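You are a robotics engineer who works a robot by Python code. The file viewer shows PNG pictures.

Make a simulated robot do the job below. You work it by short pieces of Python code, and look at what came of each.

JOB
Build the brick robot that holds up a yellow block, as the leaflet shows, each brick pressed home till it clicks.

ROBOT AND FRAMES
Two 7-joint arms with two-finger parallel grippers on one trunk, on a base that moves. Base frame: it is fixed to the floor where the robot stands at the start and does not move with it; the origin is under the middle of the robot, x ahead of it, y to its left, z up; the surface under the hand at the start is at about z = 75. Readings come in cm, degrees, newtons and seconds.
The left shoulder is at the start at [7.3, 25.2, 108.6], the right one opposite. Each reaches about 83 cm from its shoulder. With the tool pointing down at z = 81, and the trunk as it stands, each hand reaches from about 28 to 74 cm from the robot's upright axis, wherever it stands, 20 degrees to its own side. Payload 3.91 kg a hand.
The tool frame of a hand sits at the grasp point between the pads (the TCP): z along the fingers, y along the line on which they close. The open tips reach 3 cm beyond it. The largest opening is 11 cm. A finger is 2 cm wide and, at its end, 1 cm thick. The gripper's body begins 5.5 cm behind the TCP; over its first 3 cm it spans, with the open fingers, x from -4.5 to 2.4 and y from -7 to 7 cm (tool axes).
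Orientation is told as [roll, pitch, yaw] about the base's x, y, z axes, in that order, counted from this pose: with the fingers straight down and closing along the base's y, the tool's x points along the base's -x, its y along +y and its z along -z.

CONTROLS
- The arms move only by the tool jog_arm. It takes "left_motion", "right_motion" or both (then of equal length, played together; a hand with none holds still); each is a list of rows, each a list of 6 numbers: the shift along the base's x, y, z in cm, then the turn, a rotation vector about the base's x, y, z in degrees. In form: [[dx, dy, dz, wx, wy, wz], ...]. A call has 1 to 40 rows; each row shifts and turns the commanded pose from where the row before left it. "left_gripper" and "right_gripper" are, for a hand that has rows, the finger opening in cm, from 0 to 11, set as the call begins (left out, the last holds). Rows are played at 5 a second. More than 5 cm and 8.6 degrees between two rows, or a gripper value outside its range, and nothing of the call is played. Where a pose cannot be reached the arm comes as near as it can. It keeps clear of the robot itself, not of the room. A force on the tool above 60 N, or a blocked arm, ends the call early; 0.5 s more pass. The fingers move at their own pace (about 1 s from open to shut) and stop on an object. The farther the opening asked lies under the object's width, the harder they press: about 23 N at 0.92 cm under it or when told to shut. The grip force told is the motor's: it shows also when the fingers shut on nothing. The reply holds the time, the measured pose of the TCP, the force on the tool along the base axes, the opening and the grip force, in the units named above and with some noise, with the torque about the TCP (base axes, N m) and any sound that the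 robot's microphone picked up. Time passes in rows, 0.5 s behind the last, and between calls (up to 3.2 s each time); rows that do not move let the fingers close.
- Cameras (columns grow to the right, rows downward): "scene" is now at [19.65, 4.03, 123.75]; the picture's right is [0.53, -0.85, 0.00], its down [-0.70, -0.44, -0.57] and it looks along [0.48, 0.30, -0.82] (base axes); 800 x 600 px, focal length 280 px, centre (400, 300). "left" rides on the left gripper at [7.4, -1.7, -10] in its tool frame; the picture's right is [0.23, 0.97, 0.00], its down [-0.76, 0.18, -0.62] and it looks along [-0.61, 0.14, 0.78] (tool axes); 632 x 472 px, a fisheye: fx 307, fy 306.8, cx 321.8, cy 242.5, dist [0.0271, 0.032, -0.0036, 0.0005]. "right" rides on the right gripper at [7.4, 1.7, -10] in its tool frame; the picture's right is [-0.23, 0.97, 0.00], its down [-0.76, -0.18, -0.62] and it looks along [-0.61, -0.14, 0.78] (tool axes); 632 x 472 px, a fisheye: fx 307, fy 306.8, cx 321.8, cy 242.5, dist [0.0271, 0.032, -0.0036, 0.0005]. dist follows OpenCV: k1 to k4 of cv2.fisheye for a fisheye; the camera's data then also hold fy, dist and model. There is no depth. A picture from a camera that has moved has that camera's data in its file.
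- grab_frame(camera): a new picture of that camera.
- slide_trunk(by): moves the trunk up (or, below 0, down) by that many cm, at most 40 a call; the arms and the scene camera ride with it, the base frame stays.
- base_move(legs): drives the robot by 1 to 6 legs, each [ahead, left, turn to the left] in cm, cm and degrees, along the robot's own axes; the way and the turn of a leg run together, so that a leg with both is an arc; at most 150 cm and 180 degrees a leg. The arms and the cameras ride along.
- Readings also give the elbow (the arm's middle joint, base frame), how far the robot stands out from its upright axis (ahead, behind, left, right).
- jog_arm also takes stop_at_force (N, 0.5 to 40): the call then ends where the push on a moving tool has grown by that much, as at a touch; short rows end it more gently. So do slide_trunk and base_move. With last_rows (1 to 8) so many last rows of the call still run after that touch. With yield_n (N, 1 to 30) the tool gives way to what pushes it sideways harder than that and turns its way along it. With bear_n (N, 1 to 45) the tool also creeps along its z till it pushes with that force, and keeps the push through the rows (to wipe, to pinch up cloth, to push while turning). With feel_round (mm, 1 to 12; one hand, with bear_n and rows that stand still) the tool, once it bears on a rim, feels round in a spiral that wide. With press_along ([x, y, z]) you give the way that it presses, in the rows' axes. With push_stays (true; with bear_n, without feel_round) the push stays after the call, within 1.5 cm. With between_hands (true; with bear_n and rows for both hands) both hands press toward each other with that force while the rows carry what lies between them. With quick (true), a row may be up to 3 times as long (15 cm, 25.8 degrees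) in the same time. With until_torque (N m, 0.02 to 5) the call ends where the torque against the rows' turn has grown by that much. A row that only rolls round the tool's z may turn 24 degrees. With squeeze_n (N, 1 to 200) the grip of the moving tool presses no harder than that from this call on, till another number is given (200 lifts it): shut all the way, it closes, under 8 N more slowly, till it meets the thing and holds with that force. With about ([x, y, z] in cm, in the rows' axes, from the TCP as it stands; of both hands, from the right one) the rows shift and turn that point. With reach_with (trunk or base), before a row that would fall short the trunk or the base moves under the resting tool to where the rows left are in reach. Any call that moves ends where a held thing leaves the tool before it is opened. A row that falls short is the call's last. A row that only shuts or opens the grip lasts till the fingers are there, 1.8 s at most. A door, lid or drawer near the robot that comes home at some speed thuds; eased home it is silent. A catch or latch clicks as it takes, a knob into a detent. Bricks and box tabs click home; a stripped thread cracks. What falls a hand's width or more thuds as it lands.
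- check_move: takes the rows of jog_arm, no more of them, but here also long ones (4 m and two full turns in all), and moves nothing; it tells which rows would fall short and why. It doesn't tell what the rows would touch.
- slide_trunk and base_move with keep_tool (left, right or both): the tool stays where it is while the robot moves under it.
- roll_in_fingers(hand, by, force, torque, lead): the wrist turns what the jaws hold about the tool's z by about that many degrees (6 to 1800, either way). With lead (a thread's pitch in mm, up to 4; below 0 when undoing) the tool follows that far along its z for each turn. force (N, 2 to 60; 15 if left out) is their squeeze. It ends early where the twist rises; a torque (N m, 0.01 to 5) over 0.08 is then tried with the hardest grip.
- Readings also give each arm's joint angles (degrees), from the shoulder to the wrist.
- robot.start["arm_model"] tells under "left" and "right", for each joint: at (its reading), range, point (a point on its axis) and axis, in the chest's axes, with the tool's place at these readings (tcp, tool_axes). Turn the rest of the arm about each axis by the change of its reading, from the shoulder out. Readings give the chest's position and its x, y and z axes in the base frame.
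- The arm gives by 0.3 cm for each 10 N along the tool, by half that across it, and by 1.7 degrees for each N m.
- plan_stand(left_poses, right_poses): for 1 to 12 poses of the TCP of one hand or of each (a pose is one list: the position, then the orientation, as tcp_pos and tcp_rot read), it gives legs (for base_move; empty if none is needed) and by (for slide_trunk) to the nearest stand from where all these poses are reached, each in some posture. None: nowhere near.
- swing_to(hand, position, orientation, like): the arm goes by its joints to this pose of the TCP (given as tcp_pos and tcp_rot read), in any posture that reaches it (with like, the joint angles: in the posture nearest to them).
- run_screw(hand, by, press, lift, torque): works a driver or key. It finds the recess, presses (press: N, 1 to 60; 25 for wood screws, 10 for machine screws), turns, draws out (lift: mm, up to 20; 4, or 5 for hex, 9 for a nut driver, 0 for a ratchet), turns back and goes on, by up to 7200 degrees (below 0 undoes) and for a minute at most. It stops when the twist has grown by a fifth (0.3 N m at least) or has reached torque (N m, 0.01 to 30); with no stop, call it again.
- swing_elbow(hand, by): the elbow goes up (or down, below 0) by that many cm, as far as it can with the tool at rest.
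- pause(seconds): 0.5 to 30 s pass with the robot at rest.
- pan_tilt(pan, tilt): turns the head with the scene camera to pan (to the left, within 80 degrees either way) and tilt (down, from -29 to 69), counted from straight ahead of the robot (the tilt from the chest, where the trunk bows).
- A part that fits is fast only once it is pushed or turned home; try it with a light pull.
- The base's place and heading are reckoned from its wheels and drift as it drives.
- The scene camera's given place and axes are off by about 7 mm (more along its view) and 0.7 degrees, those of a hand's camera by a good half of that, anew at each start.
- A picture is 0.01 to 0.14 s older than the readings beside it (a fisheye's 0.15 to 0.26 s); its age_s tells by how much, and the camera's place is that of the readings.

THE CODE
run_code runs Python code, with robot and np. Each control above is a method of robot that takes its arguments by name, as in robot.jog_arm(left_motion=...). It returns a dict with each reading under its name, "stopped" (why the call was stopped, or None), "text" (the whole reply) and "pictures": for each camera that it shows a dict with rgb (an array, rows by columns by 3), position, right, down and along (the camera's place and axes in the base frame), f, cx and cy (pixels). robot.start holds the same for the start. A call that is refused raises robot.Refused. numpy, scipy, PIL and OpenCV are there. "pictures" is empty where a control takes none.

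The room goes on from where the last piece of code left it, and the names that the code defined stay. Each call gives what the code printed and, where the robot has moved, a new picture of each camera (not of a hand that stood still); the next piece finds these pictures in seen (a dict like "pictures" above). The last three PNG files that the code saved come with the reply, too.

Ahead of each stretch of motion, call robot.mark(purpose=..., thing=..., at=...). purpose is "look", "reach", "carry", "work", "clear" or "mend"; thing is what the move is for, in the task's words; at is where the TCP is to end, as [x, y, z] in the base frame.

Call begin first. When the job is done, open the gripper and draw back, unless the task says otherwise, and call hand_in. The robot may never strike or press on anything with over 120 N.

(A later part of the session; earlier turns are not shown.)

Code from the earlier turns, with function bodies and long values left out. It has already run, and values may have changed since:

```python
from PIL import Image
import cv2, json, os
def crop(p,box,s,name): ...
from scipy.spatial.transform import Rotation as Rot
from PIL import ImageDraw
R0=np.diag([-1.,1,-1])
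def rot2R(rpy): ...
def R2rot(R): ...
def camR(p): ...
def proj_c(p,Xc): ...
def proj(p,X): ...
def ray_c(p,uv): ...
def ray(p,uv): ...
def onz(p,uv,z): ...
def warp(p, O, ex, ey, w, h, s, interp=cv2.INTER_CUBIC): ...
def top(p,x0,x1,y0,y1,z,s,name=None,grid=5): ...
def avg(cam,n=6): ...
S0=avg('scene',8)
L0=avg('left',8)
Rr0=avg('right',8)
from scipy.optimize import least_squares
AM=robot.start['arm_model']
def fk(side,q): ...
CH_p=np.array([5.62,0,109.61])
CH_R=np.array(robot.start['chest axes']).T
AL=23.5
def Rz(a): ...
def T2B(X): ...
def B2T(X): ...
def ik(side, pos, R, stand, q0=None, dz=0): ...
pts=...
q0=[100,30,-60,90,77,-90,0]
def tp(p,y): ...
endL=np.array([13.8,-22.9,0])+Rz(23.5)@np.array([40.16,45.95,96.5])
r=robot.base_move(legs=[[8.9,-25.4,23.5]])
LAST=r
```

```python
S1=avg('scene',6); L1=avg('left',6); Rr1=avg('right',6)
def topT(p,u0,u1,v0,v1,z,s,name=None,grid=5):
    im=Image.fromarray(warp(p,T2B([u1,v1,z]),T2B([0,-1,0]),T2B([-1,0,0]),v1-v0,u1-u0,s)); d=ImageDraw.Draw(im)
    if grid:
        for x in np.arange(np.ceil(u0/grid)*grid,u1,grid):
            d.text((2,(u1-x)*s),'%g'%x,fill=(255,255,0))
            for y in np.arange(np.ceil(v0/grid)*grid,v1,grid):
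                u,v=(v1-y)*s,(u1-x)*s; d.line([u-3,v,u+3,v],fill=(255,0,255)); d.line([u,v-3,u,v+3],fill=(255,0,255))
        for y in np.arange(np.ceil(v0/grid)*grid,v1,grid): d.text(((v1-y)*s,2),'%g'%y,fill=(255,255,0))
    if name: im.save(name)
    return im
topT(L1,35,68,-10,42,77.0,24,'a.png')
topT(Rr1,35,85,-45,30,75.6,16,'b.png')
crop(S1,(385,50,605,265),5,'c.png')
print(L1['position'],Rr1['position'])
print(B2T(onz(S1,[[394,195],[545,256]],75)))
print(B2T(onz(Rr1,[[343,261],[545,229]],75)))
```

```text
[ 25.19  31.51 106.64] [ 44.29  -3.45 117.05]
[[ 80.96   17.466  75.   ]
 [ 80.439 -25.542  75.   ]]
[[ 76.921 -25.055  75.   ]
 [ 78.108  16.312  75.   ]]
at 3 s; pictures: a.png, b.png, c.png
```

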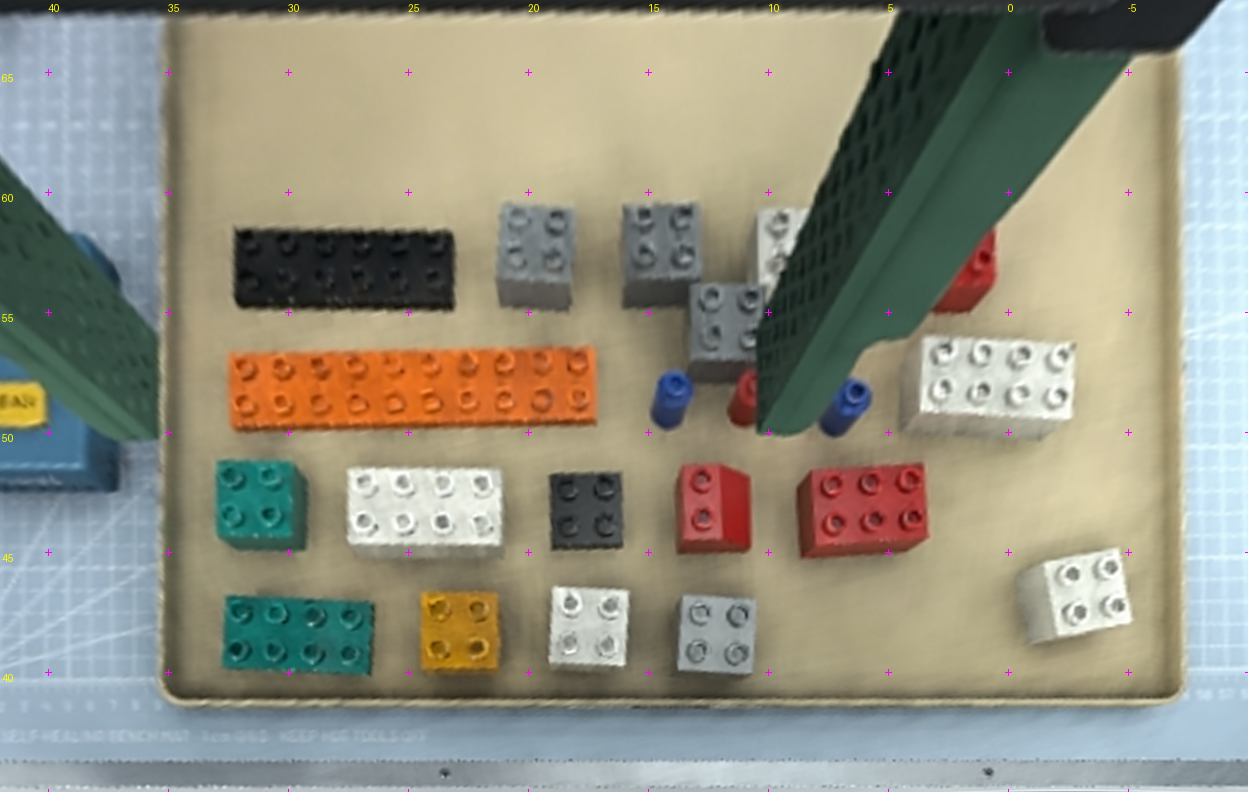

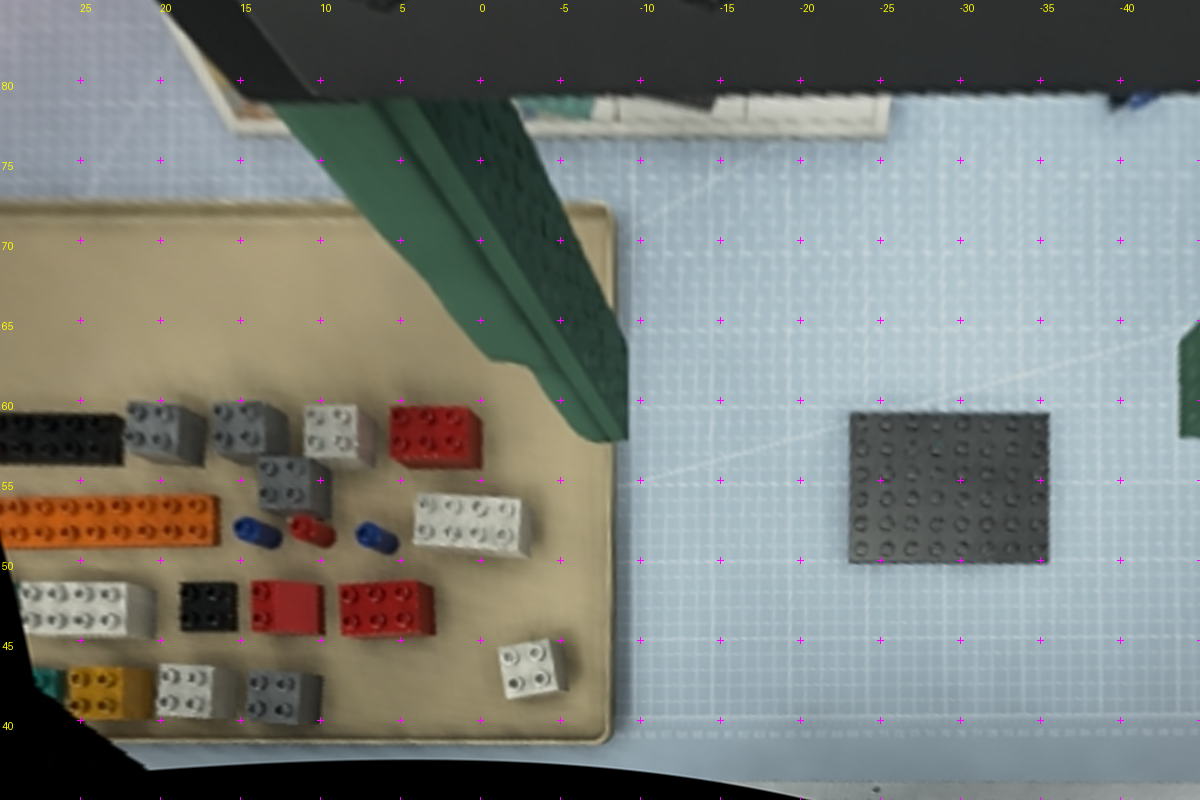

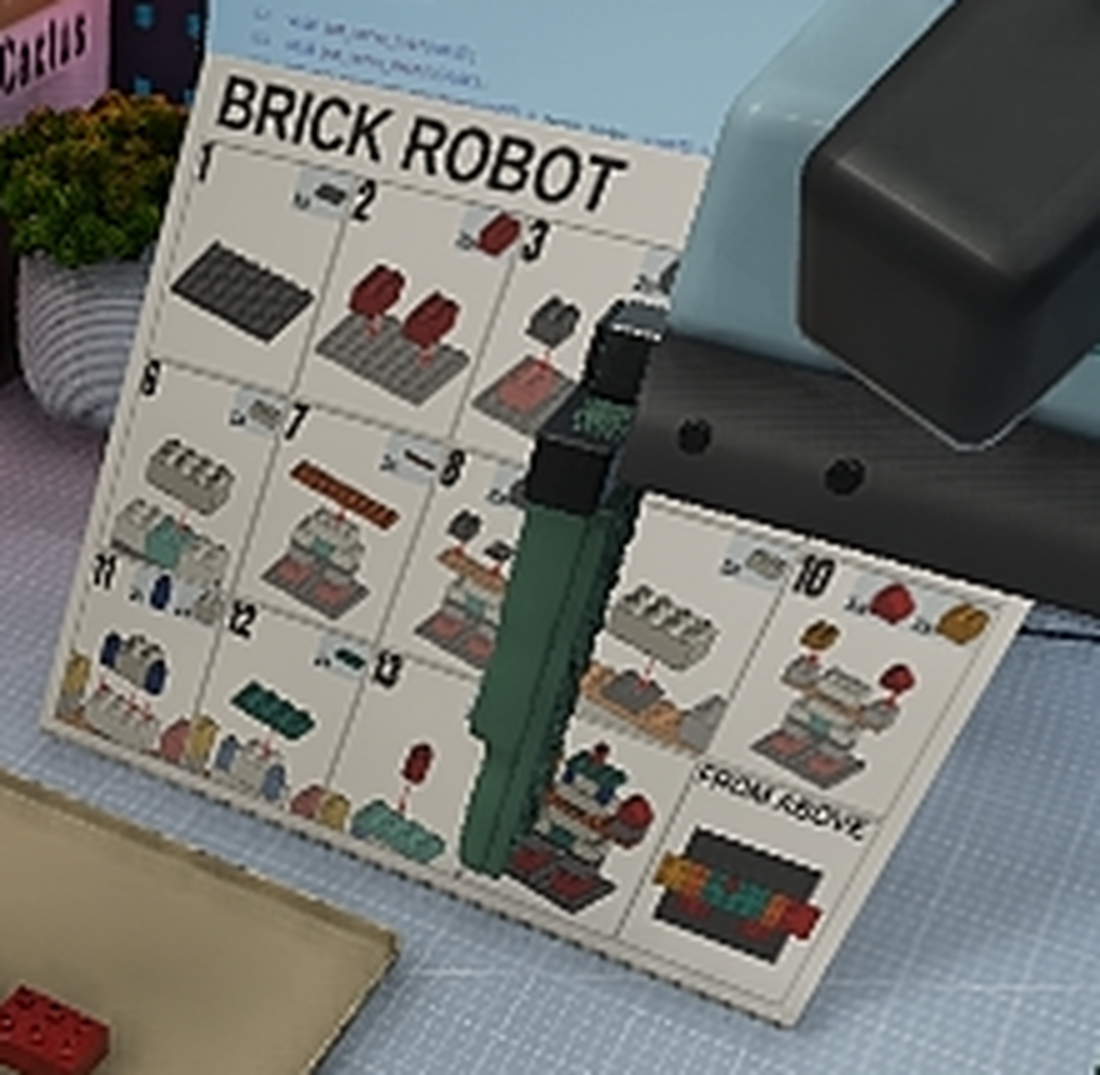

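```python
# nominal hand-camera mounts (tool frame)
def nominal_mount(p,rot):
    R=rot2R(rot); return R.T@camR(p)
def orth(R): U,_,Vt=np.linalg.svd(R); return U@Vt
a=np.radians(13.1)
RcL=orth(np.array([[0.2269,0.974,0.0],[-0.7608,0.1775,-0.624],[-0.6078,0.1418,0.7814]]).T); tcL=np.array([7.4,-1.7,-10.])
RcR=orth(np.array([[-0.2269,0.974,0.0],[-0.7608,-0.1775,-0.624],[-0.6078,-0.1418,0.7814]]).T); tcR=np.array([7.4,1.7,-10.])
print(nominal_mount(L0,[0,0,0]).T, nominal_mount(Rr0,[0,0,0]).T)
def fakecam(side,pos,R):
    Rc,tc=(RcL,tcL) if side=='left' else (RcR,tcR); p={k:L0[k] for k in ('f','fy','cx','cy','dist','model')}
    M=R@Rc; p.update(position=np.asarray(pos)+R@tc,right=M[:,0],down=M[:,1],along=M[:,2]); return p
# lean of the leaflet from scene picture
bl=onz(S0,[358,209],75); d=ray(S0,np.array([359.,67]))
for lean in (10,15,20,25):
    n=T2B([np.cos(np.radians(lean)),0,-np.sin(np.radians(lean))]); t=(bl-S0['position'])@n/(d@n); X=S0['position']+t*d; print(lean,B2T(X-bl),np.linalg.norm(X-bl))
mask=Image.new('L',(632,472),0); dr=ImageDraw.Draw(mask)
dr.polygon([(190,152),(216,153),(216,192),(174,266),(300,290),(440,308),(415,232),(428,201),(447,204),(474,250),(522,312),(548,372),(585,472),(10,472),(15,415),(76,320),(62,293),(93,238),(110,235),(148,192),(173,175)],fill=255)
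maskL=np.array(mask)>0
dist=cv2.distanceTransform((~np.pad(maskL,1,constant_values=True)).astype(np.uint8),cv2.DIST_L2,3)[1:-1,1:-1]
lean=np.radians(17); LO=T2B([77.7,16.3,75.]); LX=T2B([0,-1,0]); LY=T2B([np.sin(lean),0,np.cos(lean)]); LN=np.cross(LX,LY)
g=np.array([(x,y) for x in np.linspace(2,39.5,21) for y in np.linspace(1.5,23,13) if not (x<9 and y>17.5)])
G=LO+g[:,:1]*LX+g[:,1:]*LY
def score(x):
    R=Rz(AL)@Rot.from_euler('zyz',[x[5],-x[3],x[4]],degrees=True).as_matrix()@R0; pos=T2B(x[:3]); p=fakecam('left',pos,R)
    uv=proj(p,G); ok=(uv[:,0]>0)&(uv[:,0]<631)&(uv[:,1]>0)&(uv[:,1]<471)
    dd=np.where(ok,dist[np.clip(uv[:,1],0,471).astype(int),np.clip(uv[:,0],0,631).astype(int)],0)
    a=proj(p,G+.1*LX)-uv; b=proj(p,G+.1*LY)-uv; res=np.sqrt(np.abs(a[:,0]*b[:,1]-a[:,1]*b[:,0]))*10
    return res.mean()+res.min()*.5-60*np.mean(np.clip(1-dd/6,0,1)),res,dd,pos,R
from scipy.optimize import differential_evolution
o=differential_evolution(lambda x:-score(x)[0],[(52,70),(-14,8),(88,110),(35,85),(-25,25),(-25,25)],seed=1,maxiter=60,tol=1e-4,polish=False)
s,res,dd,pos,R=score(o.x); print(o.x,res.min(),res.mean(),(dd<2).sum(),R2rot(R),B2T(fakecam('left',pos,R)['position']))
im=Image.fromarray(L1['rgb']); d_=ImageDraw.Draw(im)
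for u,v in proj(fakecam('left',pos,R),G): d_.ellipse([u-2,v-2,u+2,v+2],fill=(255,0,0))
im.save('a.png'); LOOK=(pos,R)
```

```text
[[ 0.228  0.974 -0.   ]
 [-0.761  0.178 -0.624]
 [-0.608  0.142  0.781]] [[-0.227  0.974 -0.001]
 [-0.761 -0.178 -0.624]
 [-0.608 -0.141  0.782]]
10 [ 5.197 -2.7   29.472] 30.047990657946766
15 [ 7.702 -2.023 28.743] 29.825882402269134
20 [10.197 -1.349 28.017] 29.845963793507813
25 [12.722 -0.667 27.283] 30.110914460137316
[ 69.677 -11.212  95.812  50.153 -12.155 -12.332] 9.245161868711739 10.943342864870466 7 [ 14.355 -48.594  -7.495] [57.399 -8.65  96.391]
at 3 s; pictures: a.png
```

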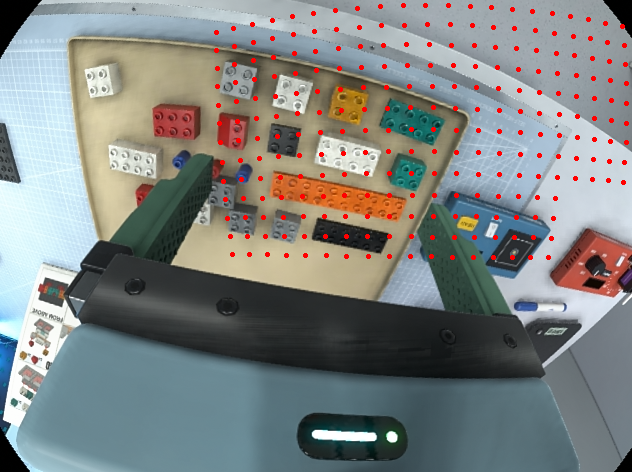

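```python
yy,xx=np.mgrid[:472,:632]; vig=np.hypot(xx-321.8,yy-242.5)>355
dist=cv2.distanceTransform((~np.pad(maskL|vig,1,constant_values=True)).astype(np.uint8),cv2.DIST_L2,3)[1:-1,1:-1]
g=np.array([(x,y) for x in np.linspace(2,39.5,21) for y in np.linspace(1.5,22,13) if not (x<9 and y>16)])
G=LO+g[:,:1]*LX+g[:,1:]*LY
def score2(x):
    s,res,dd,pos,R=score(x); return s-300*np.mean(np.clip(1-dd/5,0,1))
best=None
for seed in (1,2,3):
    o=differential_evolution(lambda x:-score2(x),[(52,70),(-14,8),(88,110),(35,85),(-25,25),(-25,25)],seed=seed,maxiter=80,tol=1e-4,polish=False)
    s,res,dd,pos,R=score(o.x); print(o.fun,o.x,res.min(),res.mean(),(dd<2).sum(),R2rot(R),B2T(fakecam('left',pos,R)['position']))
    if best is None or o.fun<best.fun: best=o
s,res,dd,pos,R=score(best.x)
im=Image.fromarray(L1['rgb']); d_=ImageDraw.Draw(im)
for u,v in proj(fakecam('left',pos,R),G): d_.ellipse([u-2,v-2,u+2,v+2],fill=(255,0,0))
im.save('a.png'); LOOK=(pos,R)
STAND=(*B2T([13.24,-22.18,0])[:2],0.6); print(STAND)
print(ik('left',B2T(pos),Rz(-AL)@R,STAND,q0))
```

```text
-12.959139686935474 [ 63.326 -11.238  99.892  53.292 -10.661 -13.046] 7.982929742521102 8.98309894429674 0 [ 16.844 -51.352  -8.35 ] [50.99  -8.902 99.782]
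-12.979205993037219 [ 63.227 -11.019  99.711  53.544 -10.826 -13.777] 8.048491107088294 9.001902088661803 0 [ 17.867 -51.368  -9.749] [50.917 -8.551 99.547]
-12.98235247518571 [ 64.016 -10.34   99.896  51.482  -7.482 -16.192] 7.934564594371539 9.025576019113567 0 [ 19.308 -48.71   -8.98 ] [ 51.634  -8.279 100.192]
(np.float64(3.2976210360970826), np.float64(-25.61983012243231), 0.6)
(array([114.447,  40.793, -76.796, 114.215,  42.888, -77.403,  49.575]), np.float64(5.396609621532106e-06), np.float64(29.784746644200652))
at 3 s; pictures: a.png
```

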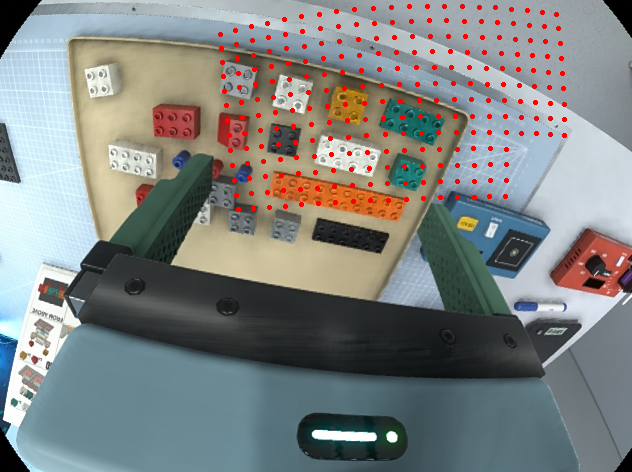

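```python
from scipy.spatial.transform import Slerp
def pose(r,side): return np.array(r[side+'_tcp_pos'],float),rot2R(r[side+'_tcp_rot'])
def rows_from(Ps,Rs):
    return [[float(x) for x in np.r_[Ps[i+1]-Ps[i],Rot.from_matrix(Rs[i+1]@Rs[i].T).as_rotvec(degrees=True)]] for i in range(len(Ps)-1)]
def ease(n):
    t=np.arange(n+1)/n; return 0.35*t+0.65*(0.5-0.5*np.cos(np.pi*t))
def line_rows(p0,Ra,p1,Rb,vmax=4.0,wmax=8.0,n=None):
    ang=Rot.from_matrix(Rb@Ra.T).magnitude()*180/np.pi
    if n is None: n=max(2,int(np.ceil(1.38*max(np.linalg.norm(p1-p0)/vmax,ang/wmax))))
    s=ease(n); sl=Slerp([0,1],Rot.from_matrix([Ra,Rb]))
    return rows_from([p0+(p1-p0)*x for x in s],[sl(min(x,1)).as_matrix() for x in s])
def toolR(yaw,pitch=0,roll=0): # yaw rel. table; pitch tips the fingers away from the camera side
    return Rz(AL+yaw)@Rot.from_euler('y',-pitch,degrees=True).as_matrix()@Rz(roll)@R0
pr,Rr=pose(LAST,'right')
for cand in [([46,-52,97],45,40),([46,-53,97],55,40),([47,-54,96],55,45)]:
    P_=T2B(cand[0]); R_=toolR(cand[1],cand[2]); c=fakecam('right',P_,R_)
    print(B2T(c['position']),proj(c,T2B([[55,-29,76],[55,-29,92],[55,-21,88],[55,-37,88]])).round(0).tolist(),ik('right',cand[0],Rz(-AL)@R_,STAND))
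PARK=(T2B([46,-53,97]),toolR(55,40))
rowsR=line_rows(pr,Rr,*PARK); print(len(rowsR),robot.check_move(right_motion=rowsR)['text'])
pl,Rl=pose(LAST,'left')
rowsL=line_rows(pl,Rl,*LOOK,n=len(rowsR)+2); rowsR2=rowsR+[[0]*6]*2
print(robot.check_move(right_motion=rowsR2,left_motion=rowsL))
```

```text
[ 36.244 -59.352  99.904] [[401.0, 105.0], [433.0, 218.0], [458.0, 195.0], [379.0, 176.0]] (array([  92.377,   84.335,  -53.795,  138.453,  -92.727,   57.832, -169.297]), np.float64(2.4029959189884143e-05), np.float64(2.702874896936521))
[ 37.669 -61.934  99.904] [[376.0, 118.0], [402.0, 228.0], [423.0, 207.0], [356.0, 185.0]] (array([ 170.   ,   80.937, -135.741,  139.146,  -90.074,   48.115, -172.   ]), np.float64(3.782820268321371), np.float64(2.842170943040401e-14))
[ 38.55  -63.103  97.838] [[384.0, 104.0], [411.0, 217.0], [430.0, 193.0], [368.0, 176.0]] (array([ 170.   ,   82.68 , -140.384,  138.496,  -95.174,   41.306, -172.   ]), np.float64(4.729431604064084), np.float64(2.842170943040401e-14))
12 right hand would fall short: row 11, 12 (row 11: joint 7 at its end (1 is at the shoulder); short by 1.4 cm and 3.0 degrees; another posture of the arm reaches the last pose; with reach_with the robot looks for a place from which the rows are in reach)
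{'stopped': None, 'text': 'right hand would fall short: row 11, 12 (row 11: joint 7 at its end (1 is at the shoulder); short by 1.4 cm and 3.0 degrees; another posture of the arm reaches the last pose; with reach_with the robot looks for a place from which the rows are in reach)', 'right hand would fall short': 'row 11, 12 (row 11: joint 7 at its end (1 is at the shoulder); short by 1.4 cm and 3.0 degrees; another posture of the arm reaches the last pose; with reach_with the robot looks for a place from which the rows are in reach)', 'pictures': {}}
at 3 s; pictures: scene
```

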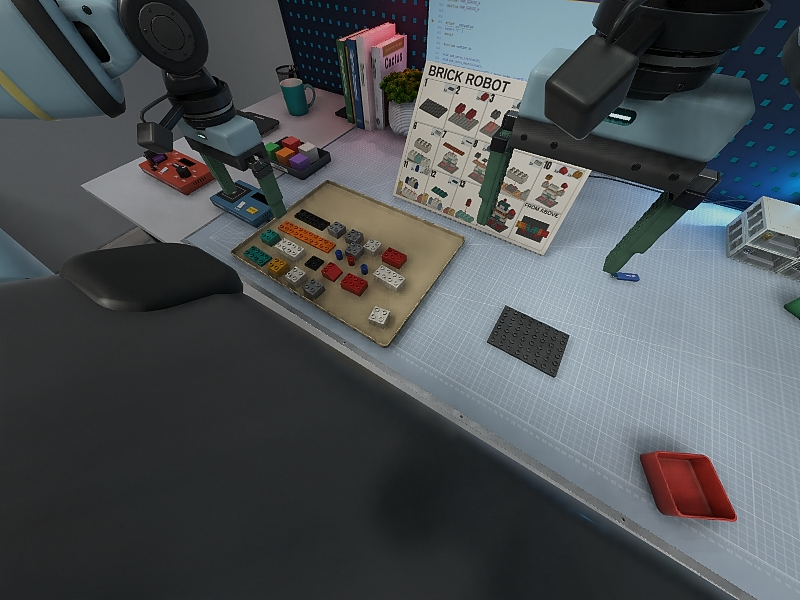

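```python
for cand in [([50,-54,96],40,52),([50,-54,95],30,55),([52,-55,95],40,55),([49,-53,95],35,55),([54,-56,95],45,55)]:
    P_=T2B(cand[0]); R_=toolR(cand[1],cand[2]); c=fakecam('right',P_,R_)
    print(cand,B2T(c['position']),proj(c,T2B([[55,-29,76],[55,-29,92],[55,-21,88],[55,-37,88]])).round(0).tolist(),ik('right',cand[0],Rz(-AL)@R_,STAND))
    print('   ',robot.check_move(right_motion=line_rows(pr,Rr,P_,R_))['text'][:200])
Ps=[pl,LOOK[0],T2B([57,3,85]),T2B([55,-33,85])]; Rs=[Rl,LOOK[1],toolR(-90),toolR(0)]
rw=rows_from(Ps,Rs); print(robot.check_move(left_motion=rw,right_motion=rows_from([pr,T2B([50,-54,96])],[Rr,toolR(40,52)])+[[0]*6]*2)['text'])
```

```text
([50, -54, 96], 40, 52) [ 39.381 -60.691  96.325] [[447.0, 45.0], [484.0, 173.0], [504.0, 144.0], [434.0, 130.0]] (array([  85.754,   87.945,  -56.308,  134.244, -100.048,   38.381, -169.429]), np.float64(2.5476359793519154e-05), np.float64(2.571354678313412))
    every row is in reach
([50, -54, 95], 30, 55) [ 38.38  -58.746  94.674] [[482.0, 24.0], [524.0, 164.0], [548.0, 130.0], [466.0, 121.0]] (array([  80.833,   88.189,  -55.655,  139.213, -124.063,   37.873, -143.631]), np.float64(2.3334637861090475e-05), np.float64(4.787459879457913))
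    every row is in reach
([52, -55, 95], 40, 55) [ 41.381 -61.691  94.674] [[467.0, 35.0], [505.0, 169.0], [522.0, 138.0], [459.0, 125.0]] (array([ 170.   ,   85.403, -146.575,  130.052,  -98.752,   27.313, -172.   ]), np.float64(0.07714974669108464), np.float64(2.842170943040401e-14))
    every row is in reach
([49, -53, 95], 35, 55) [ 37.838 -58.74   94.674] [[454.0, 35.0], [491.0, 170.0], [516.0, 137.0], [435.0, 129.0]] (array([  78.673,   88.939,  -53.735,  139.588, -118.196,   35.138, -151.158]), np.float64(2.044480570142614e-05), np.float64(4.412285408237835))
    every row is in reach
([54, -56, 95], 45, 55) [ 44.004 -63.591  94.674] [[468.0, 38.0], [505.0, 169.0], [517.0, 140.0], [467.0, 125.0]] (array([ 167.65 ,   79.453, -147.   ,  126.784,  -98.334,   22.171, -172.   ]), np.float64(2.6783860298208317), np.float64(2.842170943040401e-14))
    right hand would fall short: row 12, 13 (row 12: joint 7 at its end (1 is at the shoulder); short by 1.7 cm and 3.0 degrees; another posture of the arm reaches the last pose; with reach_with the robot
left hand would fall short: row 3 (row 3: joint 2 at its end (1 is at the shoulder); short by 22.7 cm and 56.0 degrees; the last pose is in reach with the trunk moved by 5.0 cm; with reach_with the robot looks for a place from which the rows are in reach)
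at 3 s; pictures: scene
```

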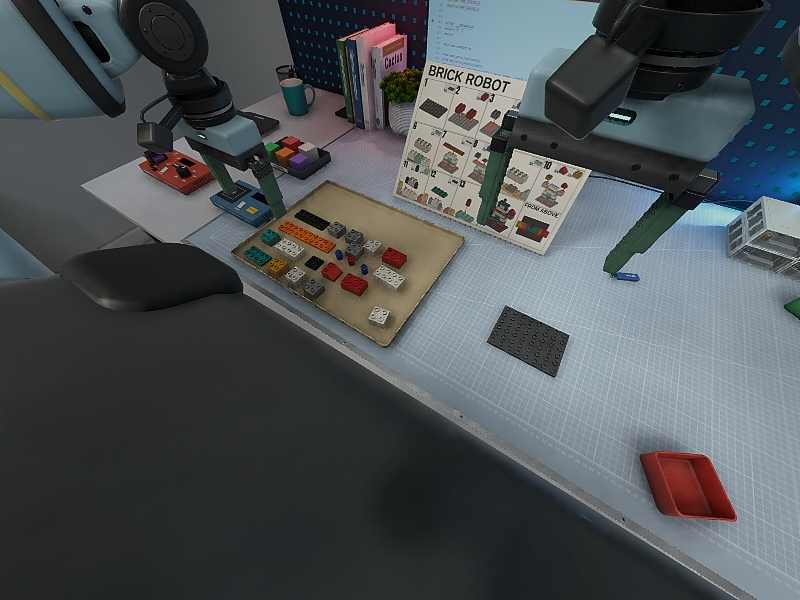

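```python
cand=([50.5,-52,95.5],37,50)
PARK=(T2B(cand[0]),toolR(cand[1],cand[2])); c=fakecam('right',*PARK)
print(B2T(c['position']),proj(c,T2B([[55,-29,76],[55,-29,92],[55,-21,88],[55,-37,88]])).round(0).tolist())
rowsR=line_rows(pr,Rr,*PARK); t=robot.check_move(right_motion=rowsR)['text']; print(t)
def fl(x): return [float(round(v,2)) for v in x]
if t.startswith('every row'):
    robot.mark(purpose='clear',thing='right hand, out of the way beside the base plate',at=fl(PARK[0]))
    LAST=robot.jog_arm(right_motion=rowsR,right_gripper=0.3); print(LAST['text'])
    pl,Rl=pose(LAST,'left')
    for tgt in [(T2B([55,-33,79]),toolR(0)),(T2B([55,-36,79]),toolR(-90)),(T2B([55,-36,94]),toolR(-90)),(T2B([55,-29,99]),toolR(-90))]:
        print(robot.check_move(left_motion=rows_from([pl,tgt[0]],[Rl,tgt[1]]))['text'])
```

```text
[ 39.56  -58.115  96.259] [[451.0, 45.0], [492.0, 180.0], [516.0, 149.0], [435.0, 134.0]]
every row is in reach
time: 5.4
left_tcp_pos: [31.25, 36.36, 96.46]
left_tcp_rot: [0.0, 0.0, 24.1]
left_ft_force: [0.2, -0.2, -0.3]
left_torque: [-0.01, -0.02, 0.01]
left_finger_gap: 10.99
left_grip_force: 0.0
left_joint angles: [17.5, 99.9, 19.2, 115.0, 101.1, -91.0, 28.0]
left_elbow: [0.57, 35.43, 114.45]
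right_tcp_pos: [66.8, -27.33, 95.6]
right_tcp_rot: [-0.3, -50.1, 60.4]
right_ft_force: [0.1, -0.3, -0.2]
right_torque: [0.0, -0.02, -0.01]
right_finger_gap: 0.39
right_grip_force: 0.0
right_joint angles: [109.1, 83.7, -79.1, 136.8, -110.6, 43.3, -154.9]
right_elbow: [49.7, -69.19, 107.64]
right joints allow a turn about the tool's z of: [320.0, -10.0]
trunk travel left (down, up): [-35.0, 16.4]
robot x, y, heading: [13.19, -22.13, 24.0]
stands out: [49.6, 30.6, 65.0, 64.8]
chest position: [18.51, -19.8, 109.46]
chest axes: [[0.784, 0.3508, -0.5122], [-0.4085, 0.9128, -0.0001], [0.4675, 0.2093, 0.8589]]
head pan, tilt: [31.9, 55.5]
left hand would fall short: row 1 (row 1: joint 2 at its end (1 is at the shoulder); short by 21.5 cm and 0.0 degrees; another posture of the arm reaches the last pose; with reach_with the robot looks for a place from which the rows are in reach)
left hand would fall short: row 1 (row 1: joint 1, 2 at its end (1 is at the shoulder); short by 24.3 cm and 36.0 degrees; another posture of the arm reaches the last pose; with reach_with the robot looks for a place from which the rows are in reach)
left hand would fall short: row 1 (row 1: joint 2 at its end (1 is at the shoulder); short by 23.4 cm and 36.0 degrees; another posture of the arm reaches the last pose; with reach_with the robot looks for a place from which the rows are in reach)
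left hand would fall short: row 1 (row 1: joint 2 at its end (1 is at the shoulder); short by 16.9 cm and 30.0 degrees; another posture of the arm reaches the last pose; with reach_with the robot looks for a place from which the rows are in reach)
at 5 s; pictures: scene, right
```

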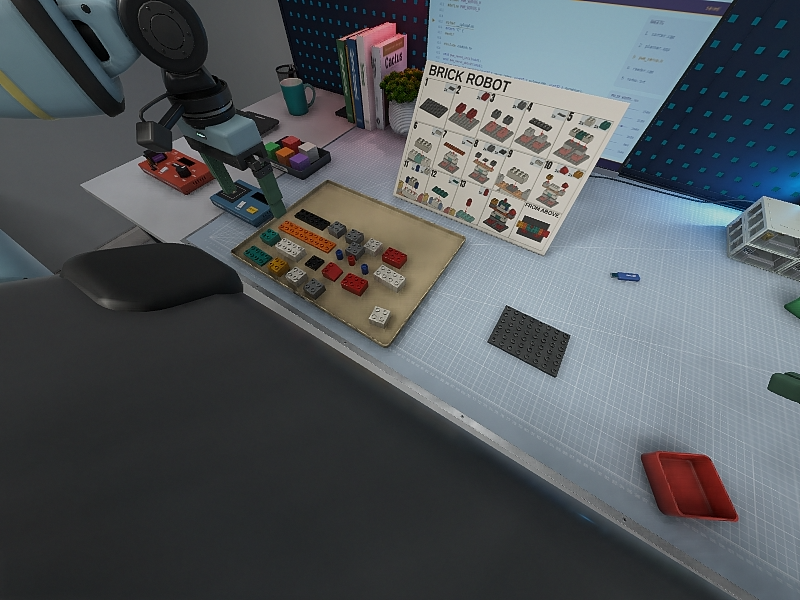

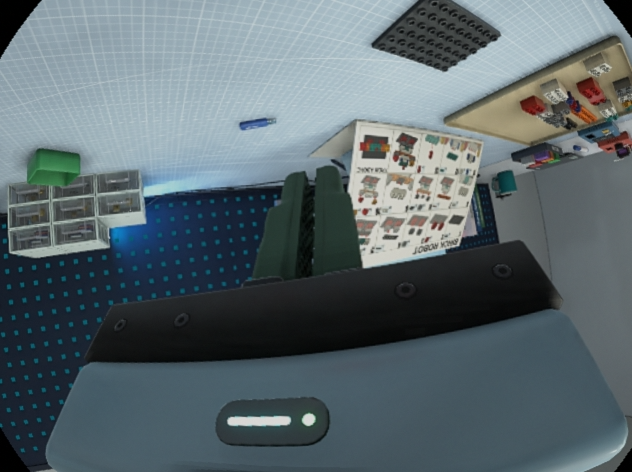

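```python
S2=avg('scene',6); Rr2=avg('right',6)
pos,R=LOOK
qL,_,_=ik('left',B2T(pos),Rz(-AL)@R,STAND,q0); qs=np.array(LAST['left_joint angles'])
def fkT(side,q):
    p,R,pp=fk(side,q); f=lambda p:Rz(STAND[2])@(CH_R@p+CH_p)+[STAND[0],STAND[1],0]; return f(p),Rz(STAND[2])@CH_R@R,[f(x) for x in pp]
path=[fkT('left',qs+(qL-qs)*s) for s in np.linspace(0,1,9)]
for p,R_,pp in path: print(p.round(1),R_[:,2].round(2),pp[3].round(0))
if max(p[0][0] for p in path)<68 and min(p[0][2] for p in path)>90:
    robot.mark(purpose='look',thing='leaflet',at=fl(pos))
    try:
        LAST=robot.swing_to(hand='left',position=fl(pos),orientation=fl(R2rot(R)),like=fl(qL)); print(LAST['text'])
        L2=avg('left',8)
        Image.fromarray(warp(L2,LO+LY*30-LX*1,LX,-LY,44,32,32)).save('a.png')
    except robot.Refused as e: print('refused',e)
```

```text
[43.  20.9 96.6] [ 0.  0. -1.] [ 14.  32. 114.]
[43.8 22.5 94.1] [ 0.09 -0.02 -1.  ] [ 13.  33. 110.]
[45.7 21.9 91.4] [ 0.17 -0.05 -0.98] [ 14.  33. 106.]
[48.8 19.3 89.5] [ 0.25 -0.07 -0.96] [ 16.  32. 102.]
[52.6 15.  88.8] [ 0.34 -0.09 -0.94] [ 19.  31. 100.]
[56.6  9.4 89.7] [ 0.44 -0.1  -0.89] [24. 29. 99.]
[60.1  2.9 92.1] [ 0.54 -0.1  -0.83] [ 29.  26. 100.]
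[62.7 -3.8 95.7] [ 0.66 -0.1  -0.74] [ 34.  23. 102.]
[ 64.  -10.3  99.9] [ 0.78 -0.1  -0.62] [ 37.  19. 106.]
at 5 s; pictures: none, as the robot has not moved
```

```python
robot.mark(purpose='look',thing='leaflet',at=fl(pos))
try:
    LAST=robot.swing_to(hand='left',position=fl(pos),orientation=fl(R2rot(R)),like=fl(qL)); print(LAST['text'])
    L2=avg('left',8)
    Image.fromarray(warp(L2,LO+LY*30-LX*1,LX,-LY,44,32,32)).save('a.png')
except robot.Refused as e: print('refused',e)
```

```text
time: 9.6
left_tcp_pos: [62.8, 16.06, 99.96]
left_tcp_rot: [19.3, -48.8, -9.1]
left_ft_force: [0.0, 0.7, 0.5]
left_torque: [0.0, 0.01, -0.01]
left_finger_gap: 10.99
left_grip_force: 0.1
left_joint angles: [-19.2, 147.6, 49.9, 115.0, 54.3, -48.6, 77.2]
left_elbow: [25.41, 28.13, 123.92]
right_tcp_pos: [66.77, -27.35, 95.61]
right_tcp_rot: [-0.3, -49.9, 60.3]
right_ft_force: [0.2, -0.1, -0.8]
right_torque: [0.0, 0.0, 0.02]
right_finger_gap: 0.39
right_grip_force: 0.1
right_joint angles: [132.2, 84.0, -99.4, 137.3, -108.0, 42.9, -154.3]
right_elbow: [49.85, -69.08, 107.57]
trunk travel left (down, up): [-35.0, 16.4]
robot x, y, heading: [13.19, -22.13, 24.0]
stands out: [65.5, 31.0, 48.7, 64.8]
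chest position: [18.79, -19.61, 108.2]
chest axes: [[0.7768, 0.3476, -0.5251], [-0.4085, 0.9128, -0.0001], [0.4792, 0.2146, 0.8511]]
head pan, tilt: [31.9, 55.5]
at 10 s; pictures: scene, left, a.png
```

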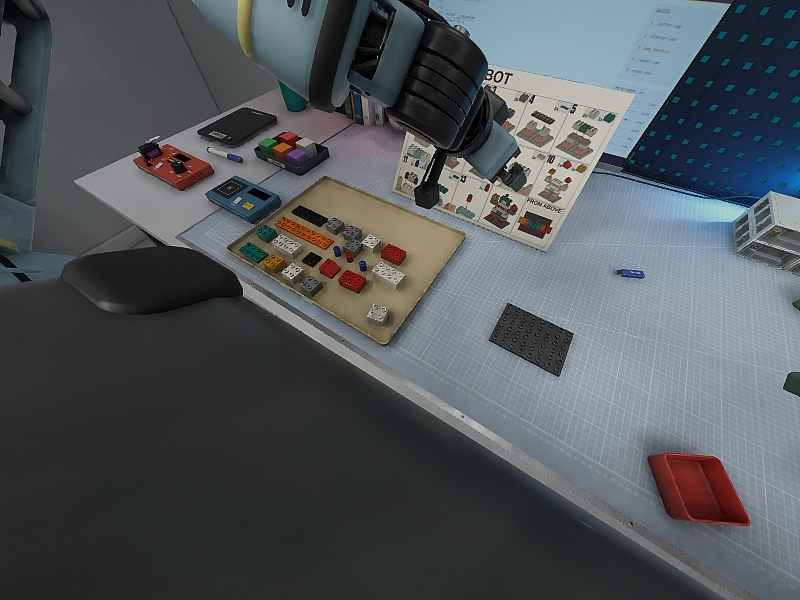

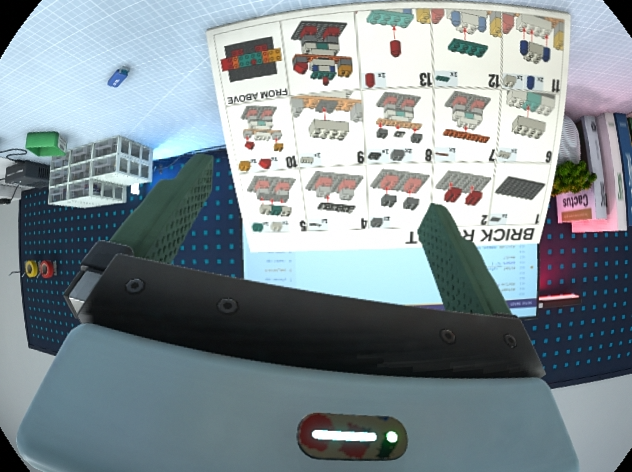

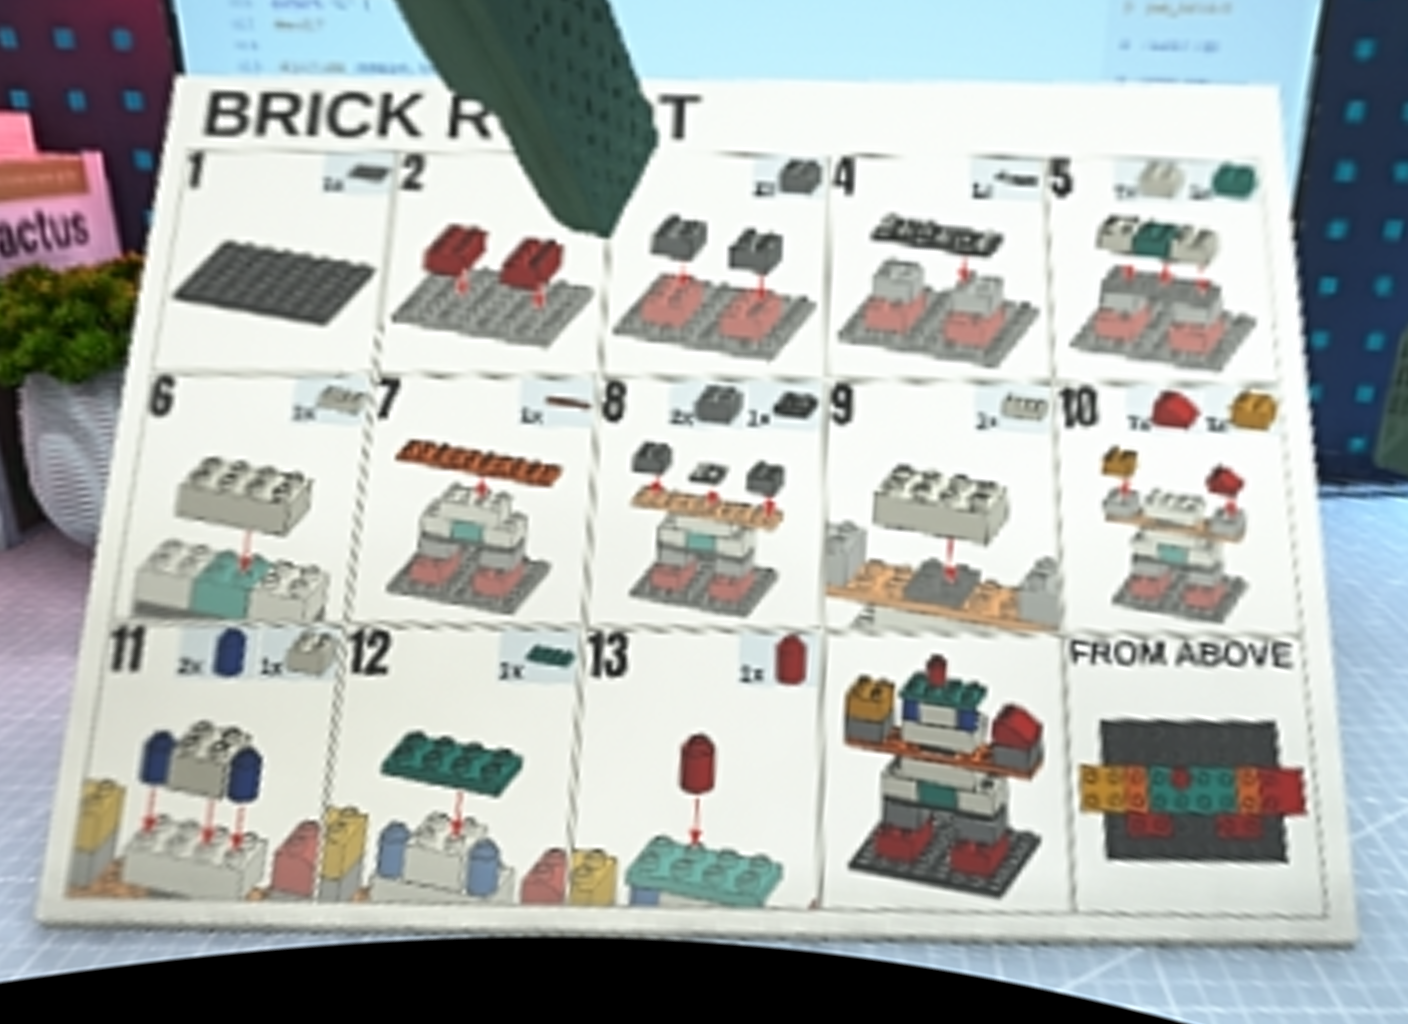

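```python
W=warp(L2,LO+LY*30-LX*1,LX,-LY,44,32,64,cv2.INTER_LANCZOS4)
Hm=cv2.getPerspectiveTransform(np.float32([[176,76],[1279,86],[1360,944],[36,922]])*2,np.float32([[0,0],[2940,0],[2940,2079],[0,2079]]))
LF=cv2.warpPerspective(W,Hm,(2940,2079),flags=cv2.INTER_CUBIC)
crop(LF,(1720,1440,2900,2040),1.25,'a.png')
crop(LF,(40,1440,1760,2040),0.9,'b.png')
crop(LF,(600,200,2900,830),0.68,'c.png')
```

```text
at 10 s; pictures: a.png, b.png, c.png
```

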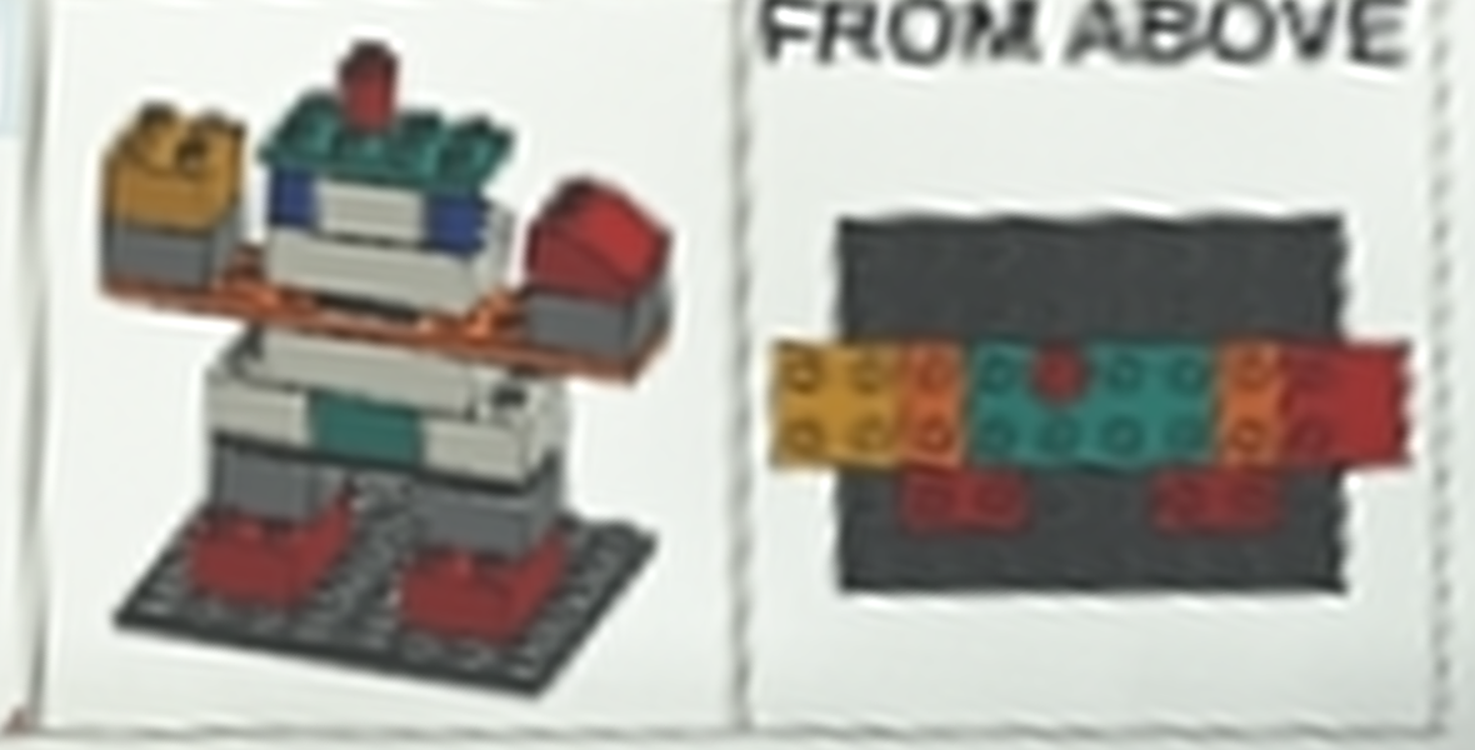

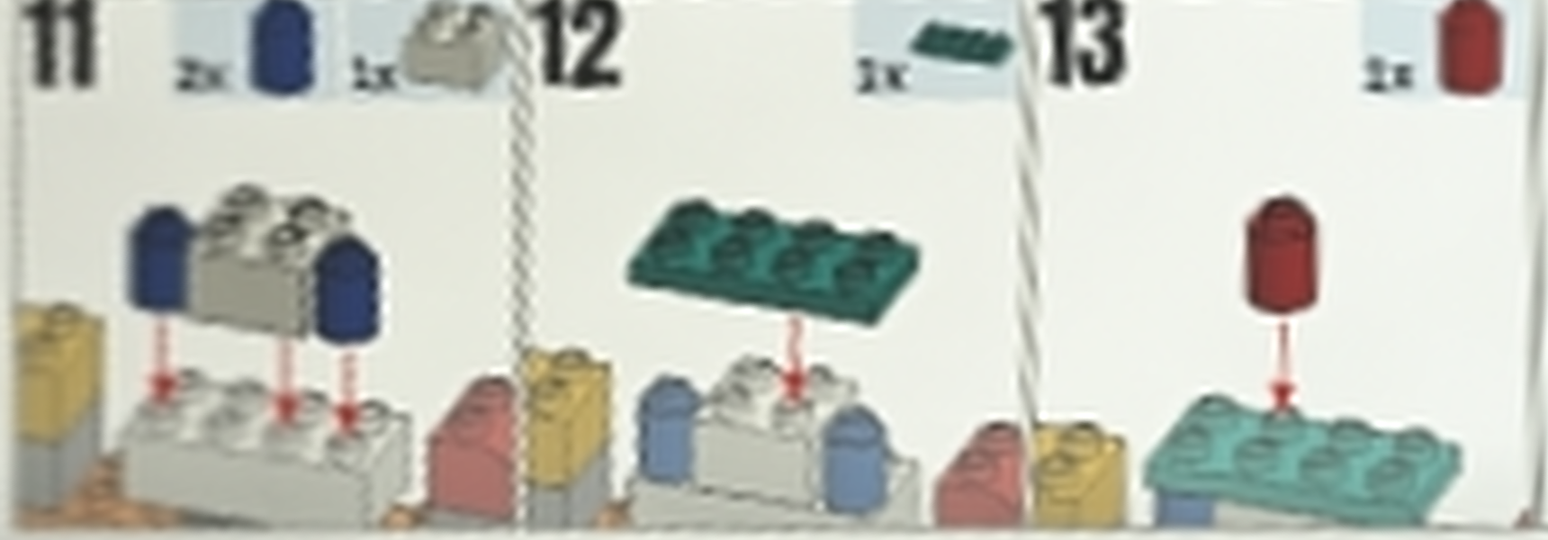

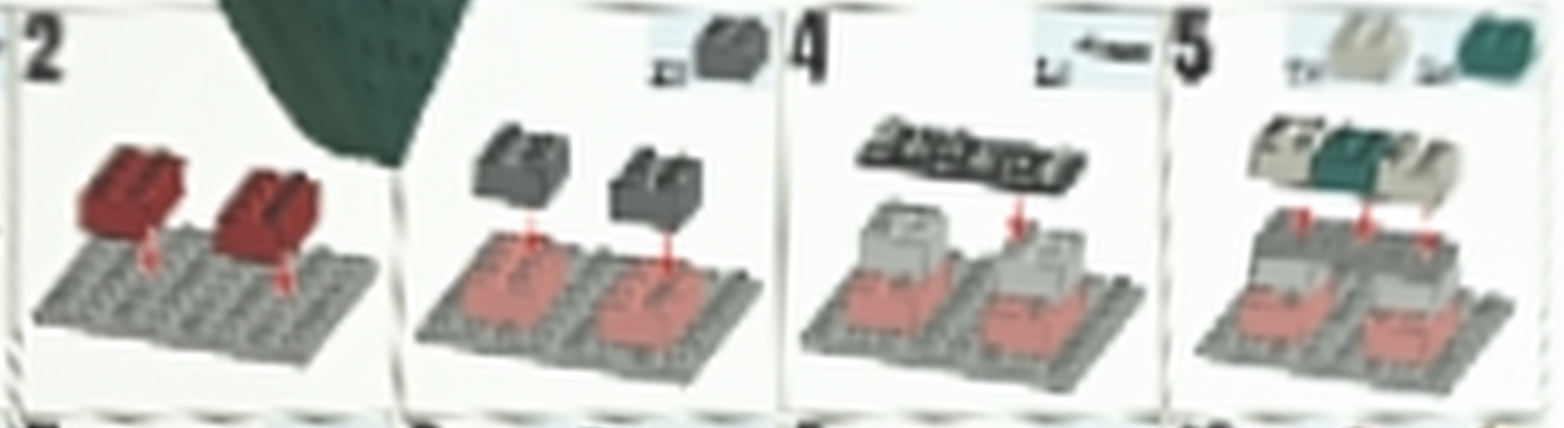

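```python
crop(LF,(40,820,1760,1460),0.9,'a.png')
crop(LF,(1720,820,2900,1460),1.25,'b.png')
g_=(255*(LF/255.)**0.55).astype(np.uint8); crop(g_,(2320,1580,2900,2020),2.2,'c.png')
```

```text
at 10 s; pictures: a.png, b.png, c.png
```

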